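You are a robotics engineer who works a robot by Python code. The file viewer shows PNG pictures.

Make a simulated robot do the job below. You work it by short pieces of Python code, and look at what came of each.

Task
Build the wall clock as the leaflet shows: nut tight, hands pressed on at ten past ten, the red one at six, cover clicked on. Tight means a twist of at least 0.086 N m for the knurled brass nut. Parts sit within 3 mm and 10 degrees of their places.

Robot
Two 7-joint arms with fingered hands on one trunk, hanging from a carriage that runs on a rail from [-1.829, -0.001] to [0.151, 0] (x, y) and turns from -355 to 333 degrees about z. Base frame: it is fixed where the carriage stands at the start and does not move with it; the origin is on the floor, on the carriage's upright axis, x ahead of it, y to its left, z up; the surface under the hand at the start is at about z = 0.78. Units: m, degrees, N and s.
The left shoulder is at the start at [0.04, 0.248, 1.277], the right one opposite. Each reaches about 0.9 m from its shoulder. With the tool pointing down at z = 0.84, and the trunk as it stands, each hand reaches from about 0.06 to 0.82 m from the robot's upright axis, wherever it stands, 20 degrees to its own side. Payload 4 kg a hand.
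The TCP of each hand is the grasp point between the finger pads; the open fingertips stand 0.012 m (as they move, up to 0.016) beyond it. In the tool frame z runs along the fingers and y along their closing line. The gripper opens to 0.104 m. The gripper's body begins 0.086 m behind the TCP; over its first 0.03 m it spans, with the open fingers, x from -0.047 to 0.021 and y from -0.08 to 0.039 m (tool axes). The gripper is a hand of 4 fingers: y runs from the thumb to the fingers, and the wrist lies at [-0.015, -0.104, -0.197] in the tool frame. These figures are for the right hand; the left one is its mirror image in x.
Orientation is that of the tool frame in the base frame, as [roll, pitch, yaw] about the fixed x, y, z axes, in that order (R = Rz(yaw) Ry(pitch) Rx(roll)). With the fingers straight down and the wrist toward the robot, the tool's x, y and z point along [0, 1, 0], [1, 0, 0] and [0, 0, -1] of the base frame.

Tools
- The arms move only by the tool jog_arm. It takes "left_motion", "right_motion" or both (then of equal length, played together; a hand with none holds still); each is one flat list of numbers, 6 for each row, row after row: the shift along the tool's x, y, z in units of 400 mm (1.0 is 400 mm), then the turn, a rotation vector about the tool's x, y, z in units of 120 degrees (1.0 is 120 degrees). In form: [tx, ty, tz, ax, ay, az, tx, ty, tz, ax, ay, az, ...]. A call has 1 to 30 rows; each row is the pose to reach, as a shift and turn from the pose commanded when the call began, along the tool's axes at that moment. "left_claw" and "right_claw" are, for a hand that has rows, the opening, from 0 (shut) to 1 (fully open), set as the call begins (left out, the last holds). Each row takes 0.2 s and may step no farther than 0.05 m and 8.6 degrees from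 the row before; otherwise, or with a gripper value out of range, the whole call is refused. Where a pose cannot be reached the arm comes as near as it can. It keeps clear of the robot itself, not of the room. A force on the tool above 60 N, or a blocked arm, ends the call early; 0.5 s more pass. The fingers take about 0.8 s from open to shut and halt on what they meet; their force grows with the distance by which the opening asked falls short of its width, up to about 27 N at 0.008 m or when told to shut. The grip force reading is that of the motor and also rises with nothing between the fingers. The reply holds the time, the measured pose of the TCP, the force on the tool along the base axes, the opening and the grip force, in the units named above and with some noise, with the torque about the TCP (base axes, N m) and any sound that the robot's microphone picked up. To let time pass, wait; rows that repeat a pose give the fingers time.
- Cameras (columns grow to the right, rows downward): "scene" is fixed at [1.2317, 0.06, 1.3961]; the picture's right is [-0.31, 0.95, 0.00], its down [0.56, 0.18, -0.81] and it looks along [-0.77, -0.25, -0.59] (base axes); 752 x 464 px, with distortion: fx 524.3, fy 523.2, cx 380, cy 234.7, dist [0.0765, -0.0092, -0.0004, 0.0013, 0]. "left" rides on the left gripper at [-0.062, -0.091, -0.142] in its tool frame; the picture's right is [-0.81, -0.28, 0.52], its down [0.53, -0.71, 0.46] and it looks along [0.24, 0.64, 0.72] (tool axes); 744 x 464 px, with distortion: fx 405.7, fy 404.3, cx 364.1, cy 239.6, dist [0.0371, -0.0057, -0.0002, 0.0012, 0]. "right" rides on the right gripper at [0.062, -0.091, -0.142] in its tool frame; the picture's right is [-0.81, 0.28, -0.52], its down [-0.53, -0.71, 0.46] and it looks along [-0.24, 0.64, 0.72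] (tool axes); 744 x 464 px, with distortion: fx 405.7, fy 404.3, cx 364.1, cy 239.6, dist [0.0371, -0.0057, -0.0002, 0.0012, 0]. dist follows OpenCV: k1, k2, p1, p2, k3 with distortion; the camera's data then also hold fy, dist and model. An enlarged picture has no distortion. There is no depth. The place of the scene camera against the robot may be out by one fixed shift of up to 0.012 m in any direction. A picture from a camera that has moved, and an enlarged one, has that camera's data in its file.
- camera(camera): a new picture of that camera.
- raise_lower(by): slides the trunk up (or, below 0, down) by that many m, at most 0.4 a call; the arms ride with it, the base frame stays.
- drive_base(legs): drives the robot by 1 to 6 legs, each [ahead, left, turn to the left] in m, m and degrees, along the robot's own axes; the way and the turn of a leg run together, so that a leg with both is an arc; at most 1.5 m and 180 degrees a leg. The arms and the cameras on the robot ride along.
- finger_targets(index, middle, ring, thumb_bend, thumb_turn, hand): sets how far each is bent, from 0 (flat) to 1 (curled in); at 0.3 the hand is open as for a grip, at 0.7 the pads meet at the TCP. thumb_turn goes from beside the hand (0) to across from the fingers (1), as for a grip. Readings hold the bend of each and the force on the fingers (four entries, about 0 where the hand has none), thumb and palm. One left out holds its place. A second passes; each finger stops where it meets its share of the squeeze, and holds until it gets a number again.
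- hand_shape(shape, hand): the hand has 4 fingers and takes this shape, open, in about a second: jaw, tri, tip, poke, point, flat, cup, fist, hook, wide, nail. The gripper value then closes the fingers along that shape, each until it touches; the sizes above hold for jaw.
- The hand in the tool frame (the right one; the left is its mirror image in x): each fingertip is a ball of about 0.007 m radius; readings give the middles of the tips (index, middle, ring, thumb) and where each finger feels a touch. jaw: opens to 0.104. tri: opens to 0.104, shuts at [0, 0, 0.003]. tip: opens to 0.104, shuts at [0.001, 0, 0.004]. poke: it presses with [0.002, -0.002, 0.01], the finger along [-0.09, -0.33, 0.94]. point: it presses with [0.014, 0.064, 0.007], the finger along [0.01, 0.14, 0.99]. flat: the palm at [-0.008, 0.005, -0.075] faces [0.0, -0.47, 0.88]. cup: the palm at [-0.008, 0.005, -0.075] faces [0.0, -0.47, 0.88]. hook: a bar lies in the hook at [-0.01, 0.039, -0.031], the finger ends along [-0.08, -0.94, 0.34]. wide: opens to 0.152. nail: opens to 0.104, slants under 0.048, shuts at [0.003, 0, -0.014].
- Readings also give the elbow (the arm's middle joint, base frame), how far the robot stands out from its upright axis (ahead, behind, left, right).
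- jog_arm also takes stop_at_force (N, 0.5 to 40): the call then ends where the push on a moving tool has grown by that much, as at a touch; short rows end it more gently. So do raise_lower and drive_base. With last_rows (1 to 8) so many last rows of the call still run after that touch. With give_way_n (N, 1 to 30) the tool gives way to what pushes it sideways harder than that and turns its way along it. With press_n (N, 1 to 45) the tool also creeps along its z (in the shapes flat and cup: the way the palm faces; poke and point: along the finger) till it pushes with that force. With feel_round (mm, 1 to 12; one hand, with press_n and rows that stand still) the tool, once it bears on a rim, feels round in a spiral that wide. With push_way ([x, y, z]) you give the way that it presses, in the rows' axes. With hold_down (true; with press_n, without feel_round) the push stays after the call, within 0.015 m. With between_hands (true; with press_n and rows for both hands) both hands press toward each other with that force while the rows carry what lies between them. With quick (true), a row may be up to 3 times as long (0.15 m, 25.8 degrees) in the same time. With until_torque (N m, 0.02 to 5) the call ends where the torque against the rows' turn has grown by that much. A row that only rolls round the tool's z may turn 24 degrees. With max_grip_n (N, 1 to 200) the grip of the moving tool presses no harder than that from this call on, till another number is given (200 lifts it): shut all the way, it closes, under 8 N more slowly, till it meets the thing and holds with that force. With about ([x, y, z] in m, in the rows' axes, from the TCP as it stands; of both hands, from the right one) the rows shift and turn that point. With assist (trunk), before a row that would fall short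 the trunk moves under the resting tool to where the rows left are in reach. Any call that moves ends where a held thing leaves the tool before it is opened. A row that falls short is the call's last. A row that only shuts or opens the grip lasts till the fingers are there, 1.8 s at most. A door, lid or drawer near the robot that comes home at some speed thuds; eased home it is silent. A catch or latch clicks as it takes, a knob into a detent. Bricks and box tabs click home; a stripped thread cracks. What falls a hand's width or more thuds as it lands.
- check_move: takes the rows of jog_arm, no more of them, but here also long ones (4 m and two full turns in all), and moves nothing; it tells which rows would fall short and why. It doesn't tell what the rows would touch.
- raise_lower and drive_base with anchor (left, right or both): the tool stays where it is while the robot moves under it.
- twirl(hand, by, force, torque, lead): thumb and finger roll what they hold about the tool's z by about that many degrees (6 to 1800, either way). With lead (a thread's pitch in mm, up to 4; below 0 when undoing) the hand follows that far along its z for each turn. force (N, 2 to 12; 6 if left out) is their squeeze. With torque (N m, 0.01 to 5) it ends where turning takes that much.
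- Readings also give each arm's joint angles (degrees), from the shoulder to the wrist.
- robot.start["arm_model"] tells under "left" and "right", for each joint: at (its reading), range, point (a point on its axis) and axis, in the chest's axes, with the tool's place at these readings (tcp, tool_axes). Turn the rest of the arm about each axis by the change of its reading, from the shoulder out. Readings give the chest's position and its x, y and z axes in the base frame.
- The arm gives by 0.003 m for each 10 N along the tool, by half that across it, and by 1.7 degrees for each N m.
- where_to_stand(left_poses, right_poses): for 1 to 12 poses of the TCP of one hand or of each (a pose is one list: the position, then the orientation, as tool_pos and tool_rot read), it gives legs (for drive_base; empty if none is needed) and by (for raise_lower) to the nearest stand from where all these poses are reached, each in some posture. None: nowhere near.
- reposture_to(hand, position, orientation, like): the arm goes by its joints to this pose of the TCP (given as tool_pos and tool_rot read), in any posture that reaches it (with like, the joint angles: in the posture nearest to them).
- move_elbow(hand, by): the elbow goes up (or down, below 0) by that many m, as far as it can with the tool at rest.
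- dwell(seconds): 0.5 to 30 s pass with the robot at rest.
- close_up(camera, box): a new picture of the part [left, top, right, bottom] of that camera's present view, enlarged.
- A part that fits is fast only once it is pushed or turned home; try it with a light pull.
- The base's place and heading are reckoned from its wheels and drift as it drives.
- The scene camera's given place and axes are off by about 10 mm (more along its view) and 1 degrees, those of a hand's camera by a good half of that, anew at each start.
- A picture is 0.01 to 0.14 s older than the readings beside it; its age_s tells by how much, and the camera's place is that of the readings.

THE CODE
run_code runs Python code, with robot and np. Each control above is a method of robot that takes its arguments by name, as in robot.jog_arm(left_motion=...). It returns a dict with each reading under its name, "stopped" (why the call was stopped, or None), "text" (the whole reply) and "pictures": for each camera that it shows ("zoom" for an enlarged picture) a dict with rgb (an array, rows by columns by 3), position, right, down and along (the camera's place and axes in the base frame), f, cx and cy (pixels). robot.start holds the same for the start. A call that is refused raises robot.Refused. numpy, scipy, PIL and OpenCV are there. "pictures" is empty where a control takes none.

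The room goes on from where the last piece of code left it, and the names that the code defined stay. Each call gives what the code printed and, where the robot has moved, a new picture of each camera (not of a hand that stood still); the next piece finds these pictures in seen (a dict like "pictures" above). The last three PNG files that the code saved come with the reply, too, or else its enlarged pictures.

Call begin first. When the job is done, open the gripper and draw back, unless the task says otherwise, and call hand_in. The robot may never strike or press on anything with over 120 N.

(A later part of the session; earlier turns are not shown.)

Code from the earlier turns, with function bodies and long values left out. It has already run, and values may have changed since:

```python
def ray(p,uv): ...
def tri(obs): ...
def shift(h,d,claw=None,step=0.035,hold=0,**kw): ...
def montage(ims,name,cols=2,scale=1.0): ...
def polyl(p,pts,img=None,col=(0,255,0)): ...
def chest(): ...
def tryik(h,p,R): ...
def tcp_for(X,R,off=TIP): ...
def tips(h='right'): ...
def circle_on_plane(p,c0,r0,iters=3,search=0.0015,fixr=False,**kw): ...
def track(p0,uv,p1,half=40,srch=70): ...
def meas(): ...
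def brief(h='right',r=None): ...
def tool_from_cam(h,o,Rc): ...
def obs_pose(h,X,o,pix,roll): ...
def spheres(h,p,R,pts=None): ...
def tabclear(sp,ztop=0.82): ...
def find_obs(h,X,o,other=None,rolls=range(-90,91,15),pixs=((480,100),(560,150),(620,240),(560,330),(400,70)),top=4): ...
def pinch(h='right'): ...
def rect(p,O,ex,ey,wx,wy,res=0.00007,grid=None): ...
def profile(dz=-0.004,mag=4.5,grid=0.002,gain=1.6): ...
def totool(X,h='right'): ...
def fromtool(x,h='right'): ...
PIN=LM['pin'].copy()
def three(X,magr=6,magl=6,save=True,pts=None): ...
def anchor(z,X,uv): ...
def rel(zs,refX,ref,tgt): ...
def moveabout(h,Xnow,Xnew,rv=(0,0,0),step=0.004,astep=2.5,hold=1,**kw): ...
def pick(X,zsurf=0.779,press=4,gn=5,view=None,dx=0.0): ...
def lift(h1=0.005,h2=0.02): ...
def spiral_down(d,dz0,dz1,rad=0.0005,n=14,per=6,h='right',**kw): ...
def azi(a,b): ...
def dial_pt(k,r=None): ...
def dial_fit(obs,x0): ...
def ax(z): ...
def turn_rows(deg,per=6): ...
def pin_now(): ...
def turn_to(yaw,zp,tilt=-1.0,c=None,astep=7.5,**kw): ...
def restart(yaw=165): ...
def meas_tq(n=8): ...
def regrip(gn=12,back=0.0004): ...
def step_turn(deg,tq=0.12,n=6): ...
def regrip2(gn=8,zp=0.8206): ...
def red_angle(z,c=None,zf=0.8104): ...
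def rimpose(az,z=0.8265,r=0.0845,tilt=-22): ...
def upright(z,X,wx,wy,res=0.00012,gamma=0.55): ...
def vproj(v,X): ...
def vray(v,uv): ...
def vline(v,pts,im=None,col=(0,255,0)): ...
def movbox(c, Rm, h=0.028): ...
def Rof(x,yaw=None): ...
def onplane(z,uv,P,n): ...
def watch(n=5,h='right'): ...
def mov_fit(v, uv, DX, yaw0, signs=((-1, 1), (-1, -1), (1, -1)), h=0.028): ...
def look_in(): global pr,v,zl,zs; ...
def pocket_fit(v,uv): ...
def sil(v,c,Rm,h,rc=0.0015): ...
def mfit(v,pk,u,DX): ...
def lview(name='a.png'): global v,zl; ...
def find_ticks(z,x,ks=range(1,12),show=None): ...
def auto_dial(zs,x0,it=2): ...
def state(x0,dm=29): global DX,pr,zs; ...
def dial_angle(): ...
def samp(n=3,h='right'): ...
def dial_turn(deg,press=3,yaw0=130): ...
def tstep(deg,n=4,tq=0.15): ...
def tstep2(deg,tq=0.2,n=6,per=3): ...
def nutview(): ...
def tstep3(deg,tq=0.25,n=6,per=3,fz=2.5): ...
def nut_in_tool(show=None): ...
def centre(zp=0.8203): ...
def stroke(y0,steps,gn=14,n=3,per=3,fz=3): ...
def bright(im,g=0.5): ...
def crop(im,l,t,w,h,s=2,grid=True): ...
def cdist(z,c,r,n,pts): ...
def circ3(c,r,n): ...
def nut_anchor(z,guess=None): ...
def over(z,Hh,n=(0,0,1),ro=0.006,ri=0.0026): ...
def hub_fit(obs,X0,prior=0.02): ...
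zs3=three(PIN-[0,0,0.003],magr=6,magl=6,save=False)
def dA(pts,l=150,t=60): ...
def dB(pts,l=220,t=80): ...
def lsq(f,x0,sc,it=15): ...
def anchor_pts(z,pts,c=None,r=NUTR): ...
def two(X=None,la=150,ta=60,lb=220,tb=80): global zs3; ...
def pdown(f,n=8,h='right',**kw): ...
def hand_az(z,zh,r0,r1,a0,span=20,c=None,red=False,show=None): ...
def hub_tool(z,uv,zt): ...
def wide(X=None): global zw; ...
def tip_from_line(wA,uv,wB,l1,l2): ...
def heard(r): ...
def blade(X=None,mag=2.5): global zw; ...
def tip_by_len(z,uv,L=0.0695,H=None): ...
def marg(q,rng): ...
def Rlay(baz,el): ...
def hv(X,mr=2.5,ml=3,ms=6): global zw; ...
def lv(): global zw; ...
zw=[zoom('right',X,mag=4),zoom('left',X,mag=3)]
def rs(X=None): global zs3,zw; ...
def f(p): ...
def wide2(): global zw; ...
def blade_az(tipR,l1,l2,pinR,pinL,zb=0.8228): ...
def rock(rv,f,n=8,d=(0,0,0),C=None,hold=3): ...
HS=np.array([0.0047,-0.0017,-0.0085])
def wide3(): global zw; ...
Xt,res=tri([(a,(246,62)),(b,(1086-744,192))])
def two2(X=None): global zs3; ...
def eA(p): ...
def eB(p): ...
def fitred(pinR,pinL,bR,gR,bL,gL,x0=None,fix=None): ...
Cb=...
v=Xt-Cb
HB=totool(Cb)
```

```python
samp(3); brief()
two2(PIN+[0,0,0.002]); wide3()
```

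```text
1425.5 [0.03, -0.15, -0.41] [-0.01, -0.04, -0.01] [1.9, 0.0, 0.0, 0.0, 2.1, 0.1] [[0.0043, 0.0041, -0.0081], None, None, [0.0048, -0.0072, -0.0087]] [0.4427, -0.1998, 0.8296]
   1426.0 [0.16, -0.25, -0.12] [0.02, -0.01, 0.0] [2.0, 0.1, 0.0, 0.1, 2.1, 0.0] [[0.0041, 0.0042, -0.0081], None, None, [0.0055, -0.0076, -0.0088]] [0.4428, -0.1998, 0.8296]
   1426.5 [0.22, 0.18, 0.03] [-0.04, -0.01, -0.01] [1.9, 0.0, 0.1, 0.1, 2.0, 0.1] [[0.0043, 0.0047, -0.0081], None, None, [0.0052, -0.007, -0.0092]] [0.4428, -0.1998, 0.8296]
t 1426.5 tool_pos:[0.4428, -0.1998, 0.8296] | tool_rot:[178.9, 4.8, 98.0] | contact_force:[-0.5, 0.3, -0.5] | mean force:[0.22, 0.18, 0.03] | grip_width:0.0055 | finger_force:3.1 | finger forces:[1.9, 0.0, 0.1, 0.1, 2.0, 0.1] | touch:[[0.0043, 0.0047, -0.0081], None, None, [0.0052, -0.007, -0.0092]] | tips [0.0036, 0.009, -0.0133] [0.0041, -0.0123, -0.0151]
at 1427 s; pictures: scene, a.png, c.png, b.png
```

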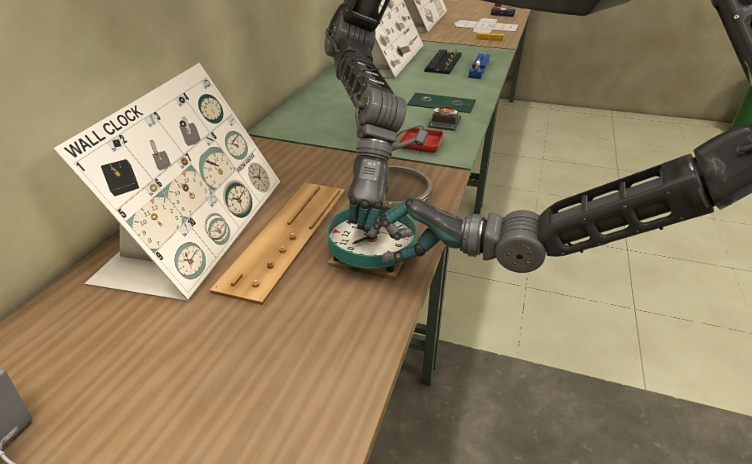

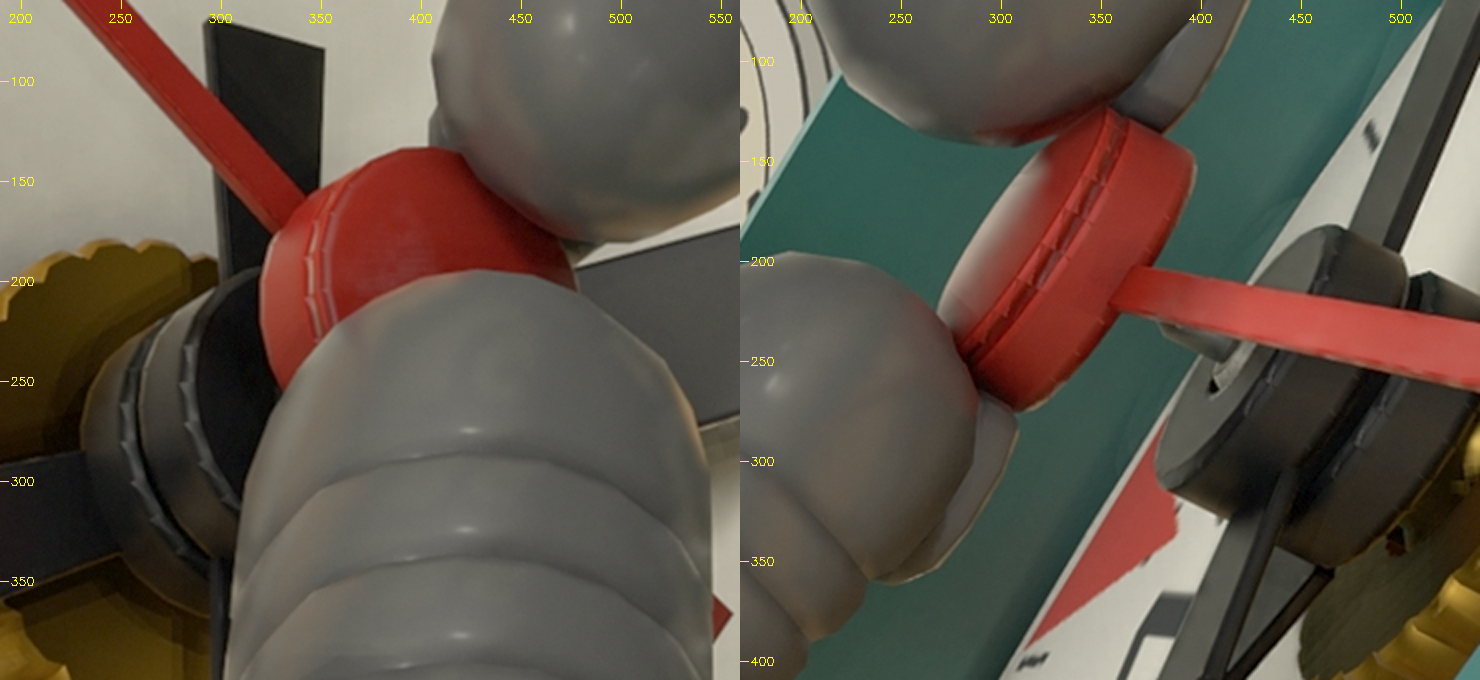

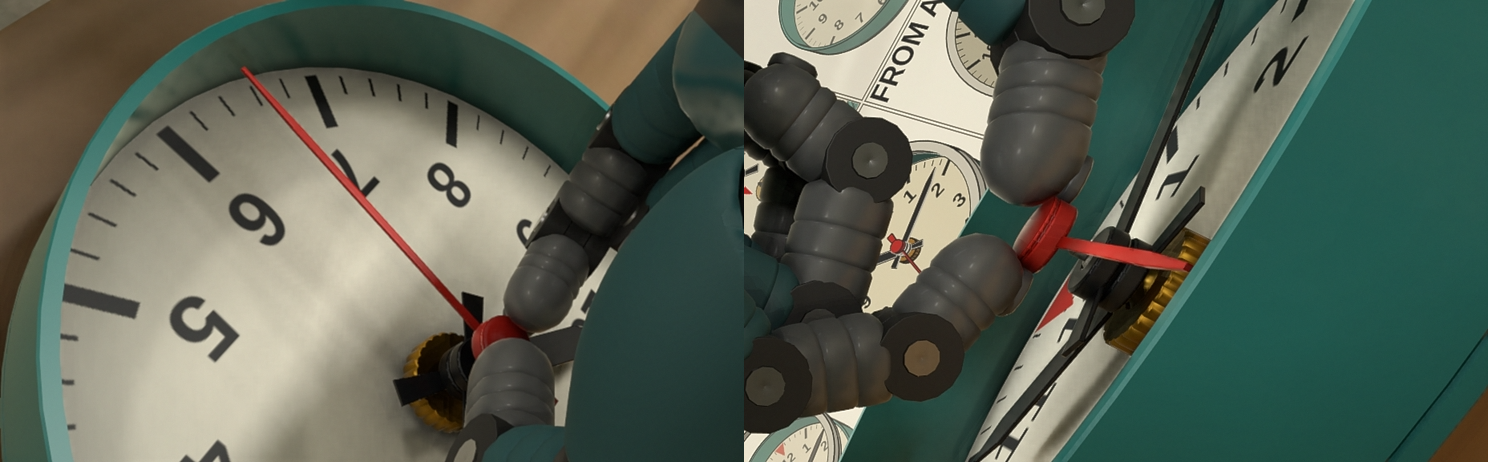

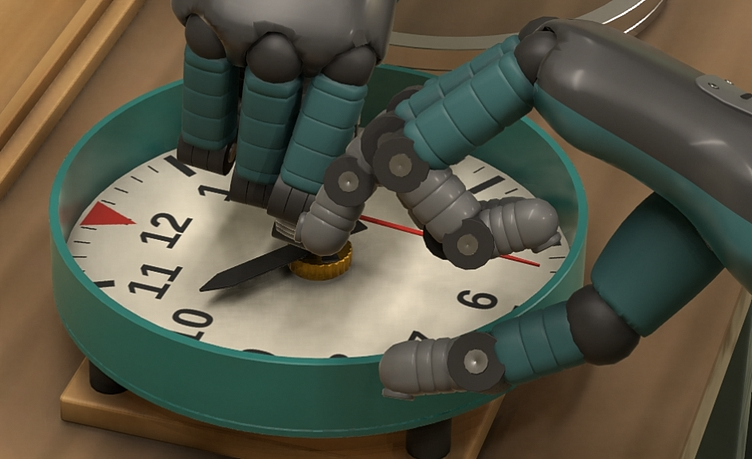

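```python
MT=np.r_[PIN[:2],0.8258]
def fitred2(zR,zL,bR,gR,bL,gL,r_=0.006,h_=0.003,n0=None):
    def nn_(p):
        n=np.array([p[3],p[4],1]); return n/np.linalg.norm(n)
    def f(p):
        n=nn_(p)
        o=[cdist(zR,p[:3],r_,n,eA(bR)),cdist(zR,p[:3]+h_*n,r_,n,eA(gR)),cdist(zL,p[:3],r_,n,eB(bL)),cdist(zL,p[:3]+h_*n,r_,n,eB(gL))]
        return np.concatenate(o)
    x,res=lsq(f,np.r_[fromtool(HB),0,0],[0.001]*3+[0.1,0.1],it=25); n=nn_(x)
    print('bottom centre - PIN',x[:3]-PIN,'n',n,'tilt',np.degrees(np.arccos(n[2])),'rms',res.std())
    ims=[]
    for z,l,t in ((zR,190,60),(zL,170,70)):
        im=bright(z['rgb'],0.7)
        for c_,rr,nn,col in ((x[:3],r_,n,(0,255,0)),(x[:3]+h_*n,r_,n,(0,255,255)),(MT,0.0057,(0,0,1),(255,255,0)),(MT,0.0019,(0,0,1),(255,255,0))):
            im=polyl(z,circ3(c_,rr,nn),im,col)
        ims.append(crop(im,l,t,370,340))
    montage(ims,'a.png')
    return x[:3],n
zR=anchor_pts(zs3[0],eA([(245,274),(215,307),(200,360),(202,420),(220,475),(240,505)]),c=MT,r=0.0057)
zL=anchor_pts(zs3[1],eB([(1335,230),(1329,262),(1250,403),(1200,465),(1170,487),(1158,470),(1175,422),(1265,272),(1300,240)]),c=MT,r=0.0057)
Cb,nh=fitred2(zR,zL,[(305,200),(273,232),(259,285),(262,335),(281,388)],[(350,185),(322,220),(312,270),(317,315),(325,337)],
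 [(1196,158),(1190,195),(1160,255),(1110,330),(1075,375),(1045,405),(1025,411)],[(1125,120),(1112,165),(1080,225),(1040,285),(1000,338),(972,364)])
Xt,res=tri([(zw[0],(243,69)),(zw[2],(540,265))]); Xt2=tip_from_line(zw[0],(243,69),zw[1],(1064-744,243),(1185-744,265))
for X in (Xt,Xt2):
    v=X-Cb; print(np.linalg.norm(v),'az',np.degrees(np.arctan2(v[1],v[0])),'el',np.degrees(np.arcsin((v[2]-0.0005)/np.linalg.norm(v))),totool(Cb))
```

```text
anchor mm [-1.13 -0.88] res [ 2.3 -0.1 -2.3 -1.3  1.1  2.1]
anchor mm [1.07 1.31] res [ 1.2 -0.6 -0.4  1.   2.   0.  -0.9  2.1  0.9]
bottom centre - PIN [0.0002 0.0012 0.0026] n [-0.0176 -0.0865  0.9961] tilt 5.063708037024353 rms 1.4662156640181434
0.0737159154618067 az 82.23820138370088 el 0.8239957993416861 [ 0.0057  0.0005 -0.0027]
0.07319093847397078 az 83.13724789730274 el 1.958936169134951 [ 0.0057  0.0005 -0.0027]
at 1427 s; pictures: a.png
```

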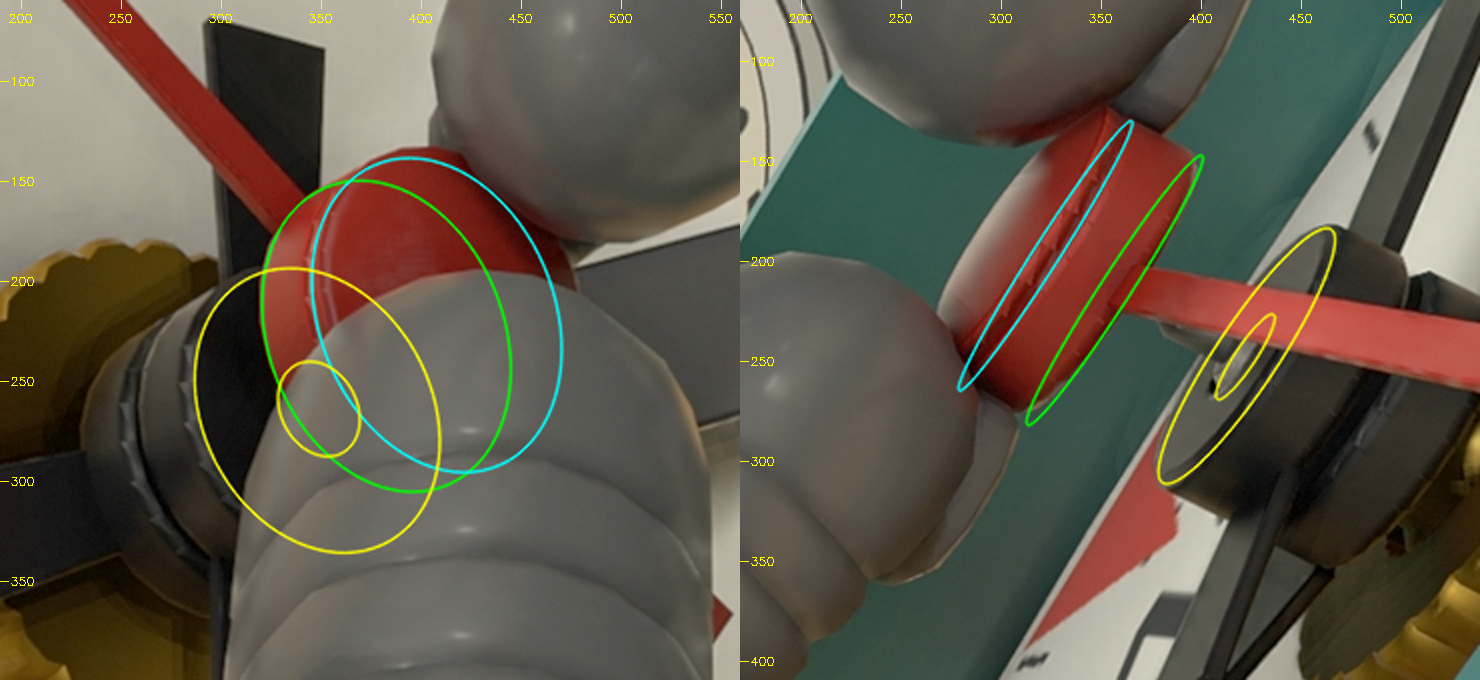

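```python
def side(z,pts,c=PIN):
    out=[]
    for uv in pts:
        o,d=ray(z,uv); n=np.cross([0,0,1.],d); n/=np.linalg.norm(n); out.append(np.dot(o-c,n))
    return np.round(np.array(out)*1000,2),np.round(n,2)
print('L red up',side(zL,eB([(1135,118),(1190,150)])),'lo',side(zL,eB([(975,388),(1020,410)])))
print('L min up',side(zL,eB([(1345,228),(1400,258)])),'lo',side(zL,eB([(1160,485),(1225,522)])))
print('R red up',side(zR,eA([(305,200),(350,177),(385,153)])))
print('R min up',side(zR,eA([(190,308),(215,290),(145,335)])))
def like(z,ref,orig):
    q=dict(z); q['position']=z['position']+(ref['position']-orig['position']); return q
wR=like(zw[0],zR,zs3[0]); wL=like(zw[1],zL,zs3[1])
Xt2=tip_from_line(wR,(243,69),wL,(1064-744,243),(1185-744,265)); v=Xt2-(PIN+[0.0003,0.0007,0.0028]); print(np.linalg.norm(v),'az',np.degrees(np.arctan2(v[1],v[0])),'el',np.degrees(np.arcsin((v[2]-0.0005)/np.linalg.norm(v))))
Rt_,res=tri([(zR,eA([(290,217)])[0]),(zL,eB([(1130,288)])[0])]); print('blade root',Rt_-PIN,res); v=Xt2-Rt_; print('az',np.degrees(np.arctan2(v[1],v[0])),'el',np.degrees(np.arcsin(v[2]/np.linalg.norm(v))), 'centre',Rt_-0.006*v/np.linalg.norm(v)-PIN)
```

```text
L red up (array([-6.18, -6.02]), array([ 0.98, -0.2 ,  0.  ])) lo (array([5.68, 5.66]), array([ 0.99, -0.15,  0.  ]))
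L min up (array([-5.96, -5.86]), array([ 0.98, -0.2 ,  0.  ])) lo (array([5.83, 5.98]), array([ 0.99, -0.15,  0.  ]))
R red up (array([7.07, 6.91, 6.98]), array([ 0.38,  0.92, -0.  ]))
R min up (array([5.86, 5.95, 5.88]), array([ 0.39,  0.92, -0.  ]))
0.07524184953172469 az 82.66816472017001 el 0.810003521192877
blade root [0.0009 0.007  0.0032] [2.321789653409217e-05, 2.3217896534138142e-05]
az 82.46470320815895 el 0.9610953557683629 centre [0.0001 0.0011 0.0031]
at 1427 s; pictures: none, as the robot has not moved
```

```python
Cb=PIN+[0.0001,0.00115,0.0026]; HB=totool(Cb)
r=moveabout('right',Cb,PIN+[0,0,0.0012],(-0.7,0.7,5.6),step=0.001,astep=1.0,hold=2); brief(); print(fromtool(HB)-PIN)
two2(PIN+[0,0,0.002]); wide3()
```

```text
t 1428.3 tool_pos:[0.4441, -0.2011, 0.8271] | tool_rot:[179.7, 5.4, 103.7] | contact_force:[0.6, 0.3, 0.4] | mean force:[0.08, 0.48, 0.14] | grip_width:0.0048 | finger_force:2.9 | finger forces:[2.9, 0.0, 0.0, 0.1, 2.7, 0.0] | touch:[[0.0045, 0.0033, -0.0084], None, None, [0.0057, -0.0079, -0.008]] | tips [0.0036, 0.009, -0.0133] [0.0033, -0.0136, -0.0144]
[ 0.0008 -0.0002  0.    ]
at 1428 s; pictures: scene, right, a.png, c.png, b.png
```

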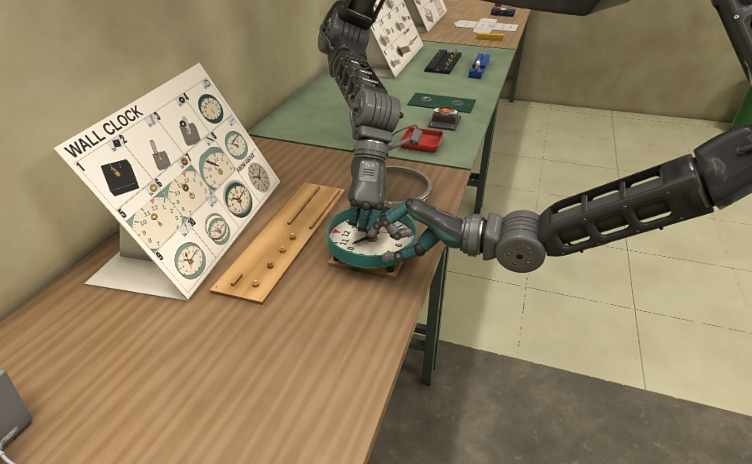

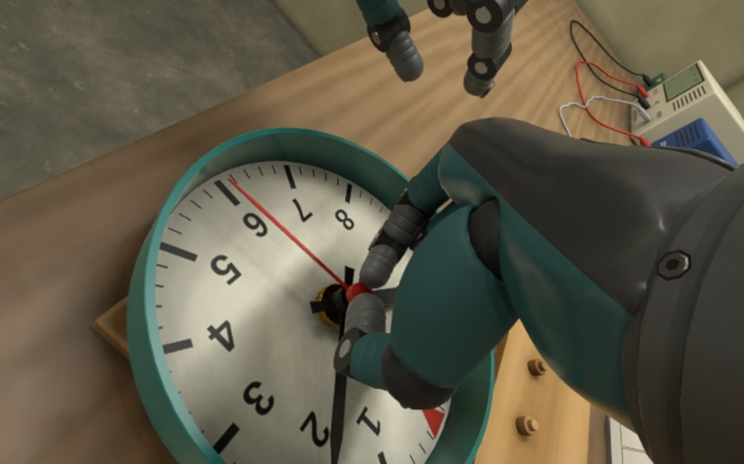

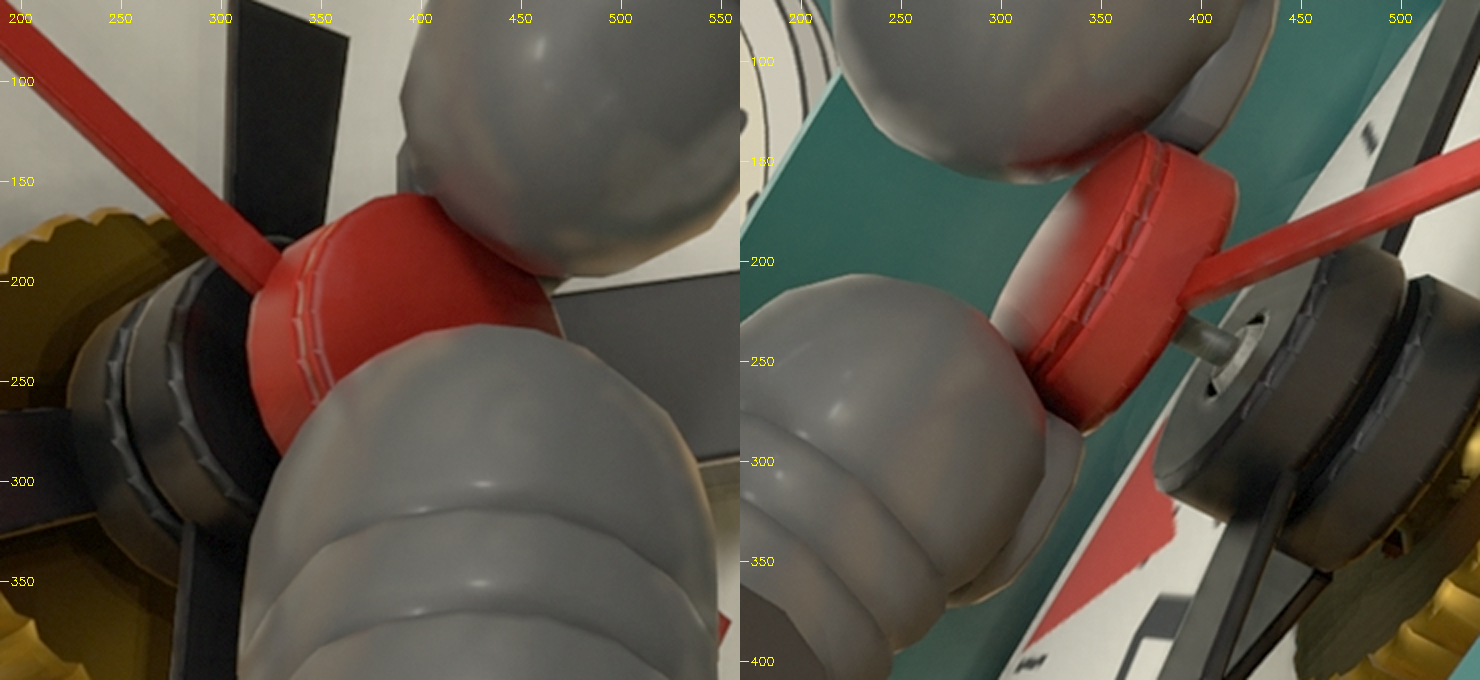

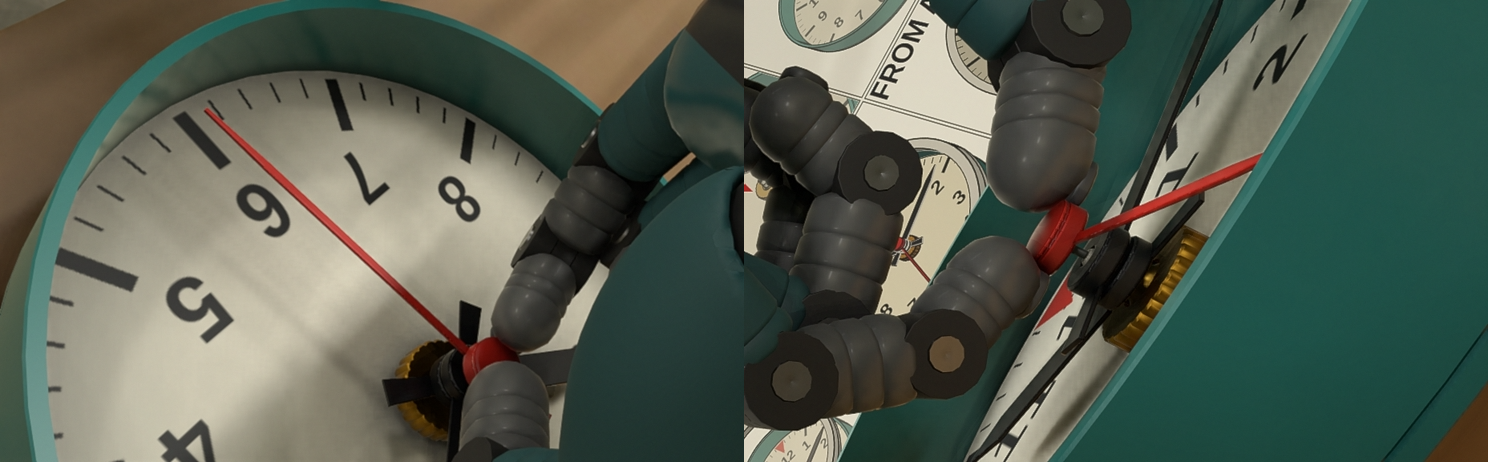

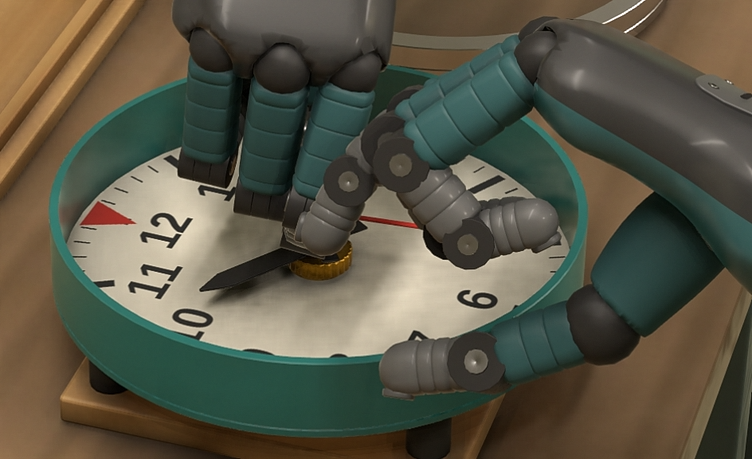

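```python
def measure(mR,mL,redLup,redLlo,redRup,minRup,tipR,l1,l2,rootR,rootL):
    global zR,zL
    zR=anchor_pts(zs3[0],eA(mR),c=MT,r=0.0057); zL=anchor(zs3[1],MT,eB([mL])[0])
    a,nL=side(zL,eB(redLup)); b,_=side(zL,eB(redLlo)); c_,nR=side(zR,eA(redRup)); d_,_=side(zR,eA(minRup))
    print('L',a,b,'R',c_,d_)
    sL=(a.mean()+b.mean())/2; sR=c_.mean()-d_.mean()
    off=np.linalg.solve(np.array([nL[:2],nR[:2]]),[sL,sR]); print('offset mm',off)
    wR=like(zw[0],zR,zs3[0]); wL=like(zw[1],zL,zs3[1])
    X=tip_from_line(wR,tipR,wL,(l1[0]-744,l1[1]),(l2[0]-744,l2[1]))
    Rt_,res=tri([(zR,eA([rootR])[0]),(zL,eB([rootL])[0])]); v=X-Rt_
    print('az',np.degrees(np.arctan2(v[1],v[0])),'el',np.degrees(np.arcsin(v[2]/np.linalg.norm(v))),'len',np.linalg.norm(v)+0.006,'centre',Rt_-0.006*v/np.linalg.norm(v)-PIN,res)
    return off
off=measure([(215,268),(190,310),(186,375),(195,430),(222,482),(250,510)],(1237,356),[(1170,143),(1228,172)],[(1040,400),(1080,428)],[(285,248),(325,228),(360,208)],[(195,268),(160,295),(110,325)],(207,111),(1084,235),(1260,159),(268,270),(1195,284))
```

```text
anchor mm [-1.   -0.15] res [ 1.9  0.  -2.6 -0.5  1.2  1.3]
L [-6.04 -6.03] [4.86 5.14] R [5.1  4.98 4.97] [6.18 5.97 5.96]
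offset mm [-0.7005 -0.8451]
az 94.1688244133846 el -0.004500960915365742 len 0.07427462959228864 centre [-0.0002 -0.0008  0.0006] [0.00013921072992224552, 0.00013921072992224964]
at 1428 s; pictures: none, as the robot has not moved
```

```python
Cb=PIN+[-0.0003,-0.0008,0.0003]; HB=totool(Cb)
r=moveabout('right',Cb,PIN+[0,0,0.0006],(0,0,-6.8),step=0.001,astep=1.0,hold=2); brief(); print(fromtool(HB)-PIN)
two2(PIN+[0,0,0.002]); wide3()
```

```text
t 1430.2 tool_pos:[0.444, -0.2012, 0.8282] | tool_rot:[179.7, 5.3, 97.1] | contact_force:[0.2, 0.4, 0.1] | mean force:[0.18, 0.08, -0.55] | grip_width:0.0048 | finger_force:2.8 | finger forces:[2.8, 0.0, 0.0, 0.0, 2.7, 0.0] | touch:[[0.0036, 0.0042, -0.0074], None, None, [0.0058, -0.008, -0.008]] | tips [0.0036, 0.009, -0.0133] [0.0033, -0.0136, -0.0144]
[ 0.0002 -0.0007  0.0014]
at 1430 s; pictures: scene, right, a.png, c.png, b.png
```

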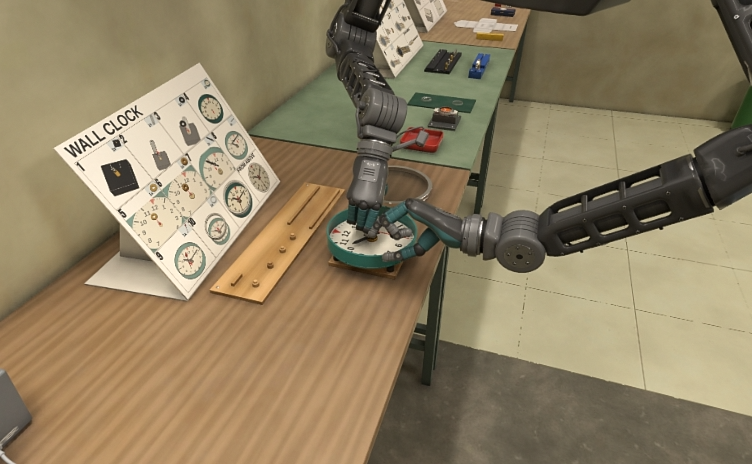

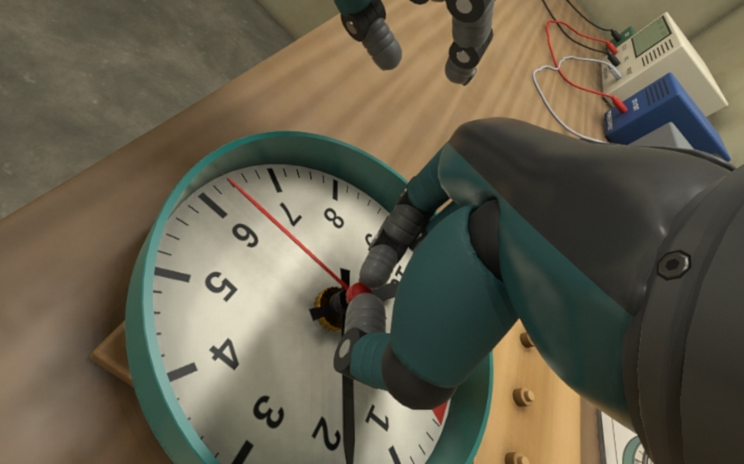

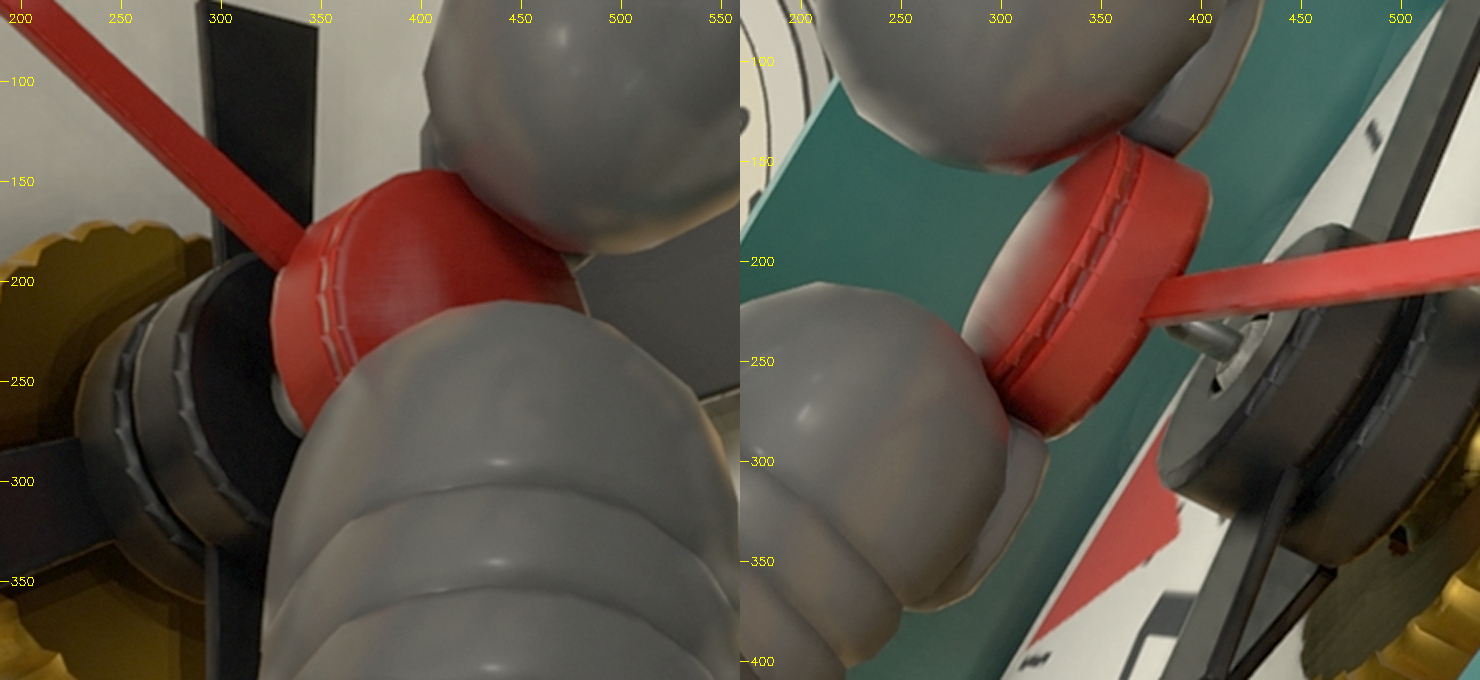

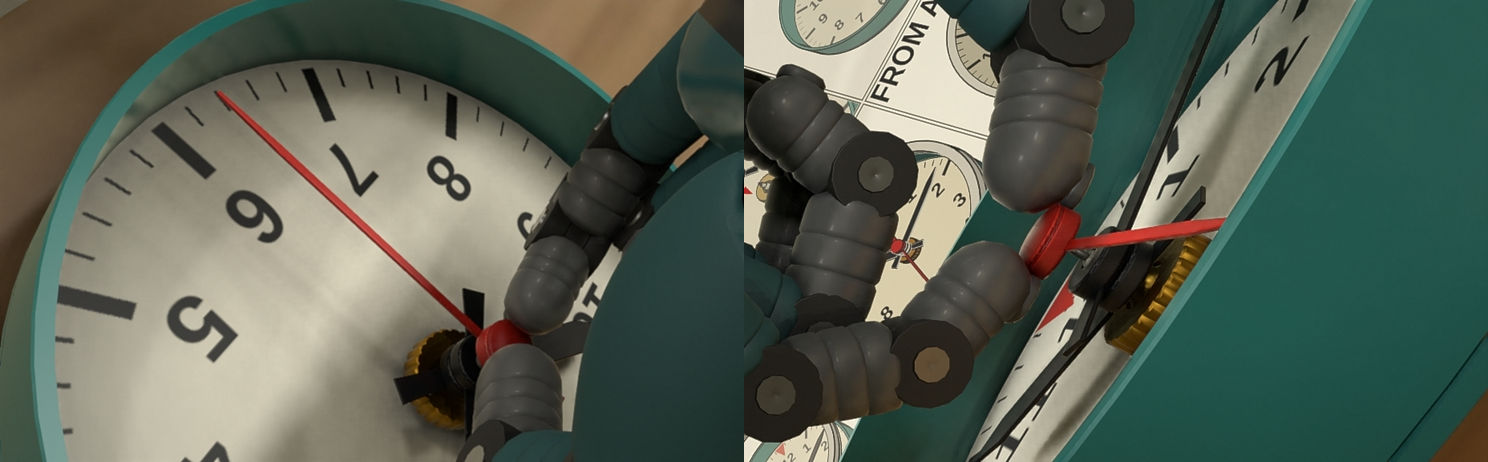

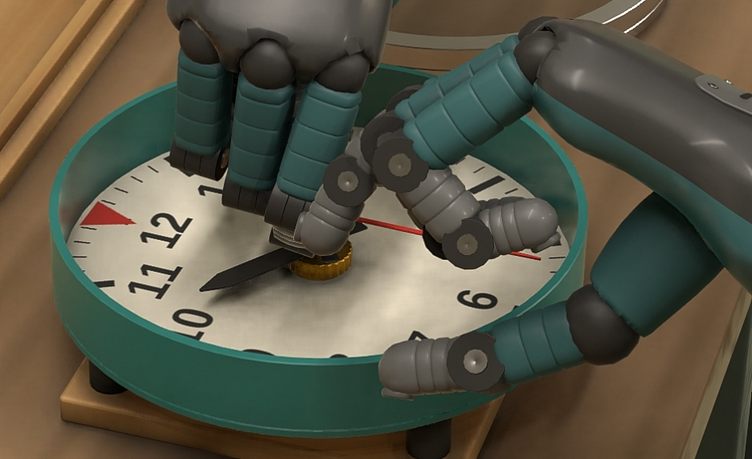

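```python
off=measure([(240,258),(208,292),(195,345),(196,400),(215,458),(250,505)],(1241,353),[(1145,147),(1203,177)],[(1005,415),(1040,437)],[(307,226),(345,205),(385,181)],[(215,270),(185,288),(115,330)],(218,93),(1073,243),(1220,224),(291,249),(1159,303))
```

```text
anchor mm [-1.26 -0.23] res [ 1.9  0.5 -2.1 -1.2  0.7  2. ]
L [-5.33 -5.28] [6.16 6.31] R [5.59 5.55 5.56] [5.93 5.92 5.91]
offset mm [ 0.362  -0.5514]
az 87.714608641368 el -0.013059190610826308 len 0.07478308946078598 centre [ 0.0004 -0.0006  0.0015] [3.989898653545471e-06, 3.98989865354392e-06]
at 1430 s; pictures: none, as the robot has not moved
```

```python
HB=totool(PIN+[0.0004,-0.00055,0.0011])
r=shift('right',(-0.0004,0.0006,-0.0008),step=0.0004,hold=2,stop_at_force=1.5); brief(); print(fromtool(HB)-PIN)
two2(PIN+[0,0,0.002]); wide3()
```

```text
t 1431.4 tool_pos:[0.443, -0.2009, 0.8266] | tool_rot:[179.6, 5.2, 97.2] | contact_force:[-0.4, -0.7, -0.2] | mean force:[-0.29, 0.06, -0.21] | grip_width:0.0048 | finger_force:3.1 | finger forces:[2.8, 0.0, 0.1, 0.0, 2.7, 0.0] | touch:[[0.0039, 0.0031, -0.0079], None, None, [0.0066, -0.008, -0.0076]] | tips [0.0036, 0.009, -0.0133] [0.0033, -0.0136, -0.0144]
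[-0.0006 -0.0003 -0.0005]
at 1431 s; pictures: scene, a.png, c.png, b.png
```

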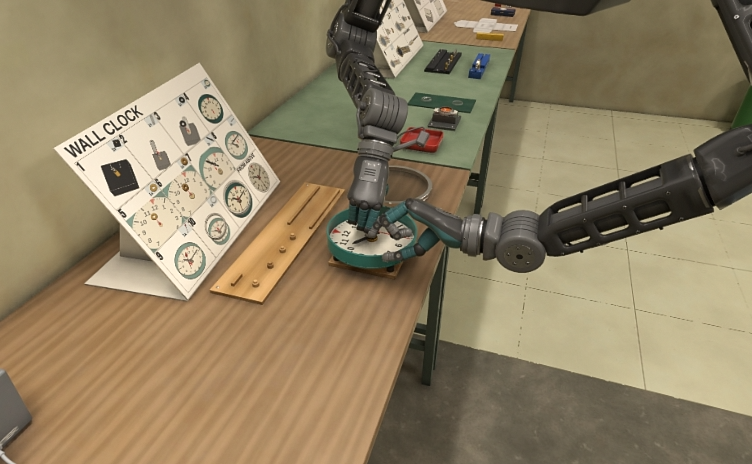

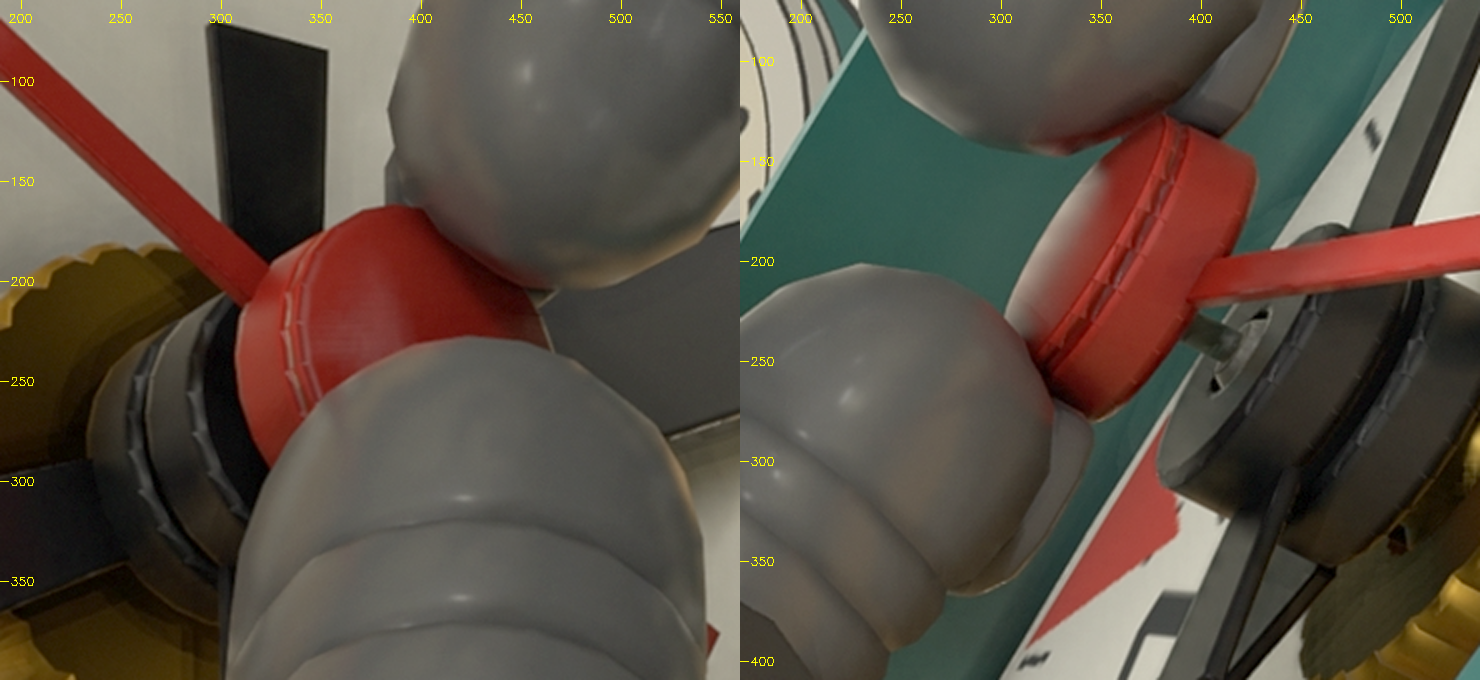

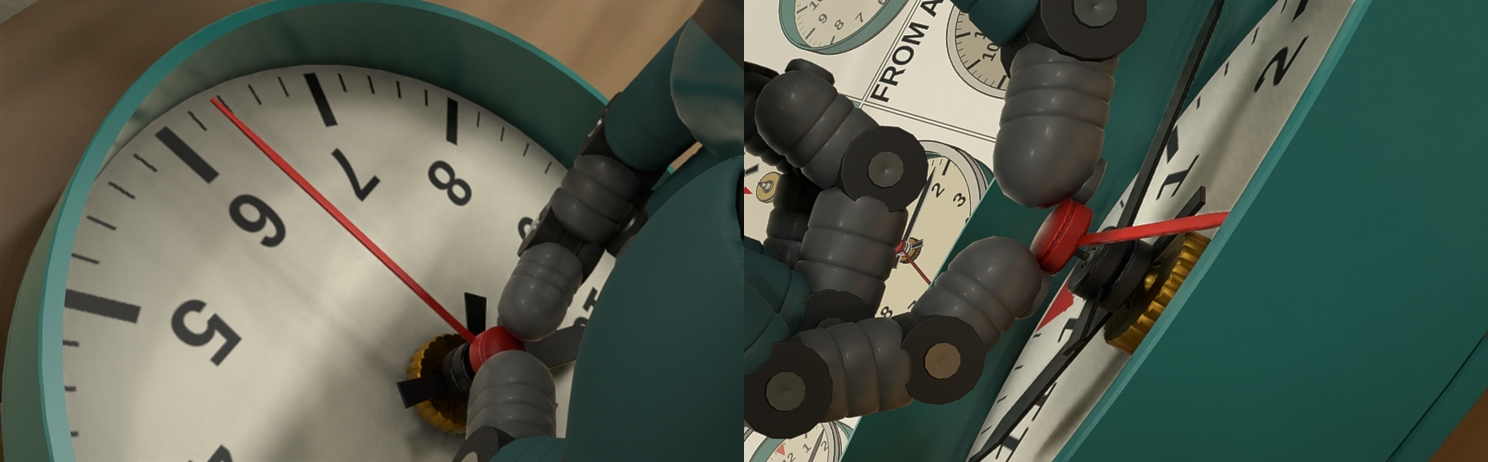

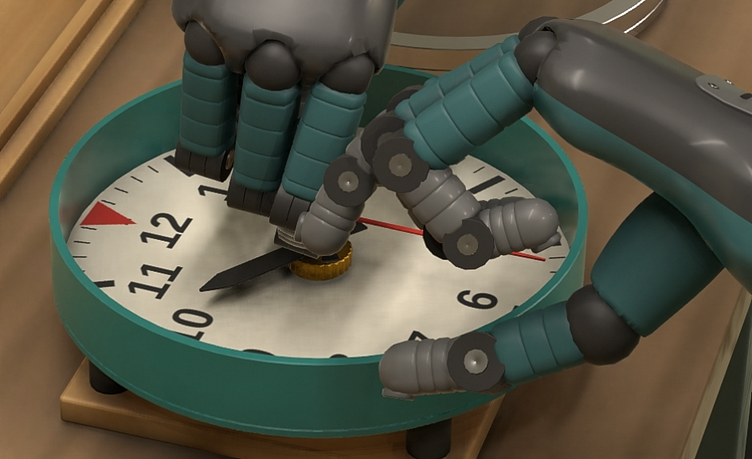

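```python
off=measure([(238,300),(215,325),(206,370),(208,420),(225,480),(248,515)],(1241,353),[(1190,128),(1248,157)],[(1055,398),(1085,417)],[(270,262),(308,240),(348,218)],[(228,292),(198,310),(125,353)],(212,99),(1083,239),(1226,218),(257,283),(1204,283))
```

```text
anchor mm [-1.57 -1.  ] res [ 0.2  1.5 -1.2 -1.5  0.5  1.1]
L [-6.7  -6.69] [4.71 4.84] R [6.27 6.25 6.19] [6.11 6.1  6.11]
offset mm [-0.8654  0.5328]
az 87.69057615291419 el 0.0961184912408774 len 0.07447930977515015 centre [-0.0007  0.0006  0.0007] [6.50742882686685e-05, 6.507428826856084e-05]
at 1431 s; pictures: none, as the robot has not moved
```

```python
HB=totool(PIN+[-0.00075,0.00055,0.0003])
r=shift('right',(0.0005,-0.0004,-0.0009),step=0.0003,hold=2,stop_at_force=1.5); brief(); print(fromtool(HB)-PIN,heard(r))
two2(PIN+[0,0,0.002]); wide3()
```

```text
t 1432.8 tool_pos:[0.4432, -0.1998, 0.8268] | tool_rot:[179.6, 5.2, 97.2] | contact_force:[0.0, -0.1, 0.1] | mean force:[0.06, 0.53, 0.07] | grip_width:0.0048 | finger_force:2.8 | finger forces:[2.8, 0.2, 0.1, 0.0, 2.7, 0.1] | touch:[[0.0035, 0.0037, -0.0082], None, None, [0.0068, -0.0079, -0.0085]] | tips [0.0036, 0.009, -0.0133] [0.0033, -0.0136, -0.0144]
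[-0.0005  0.0016  0.0005] []
at 1433 s; pictures: scene, a.png, c.png, b.png
```

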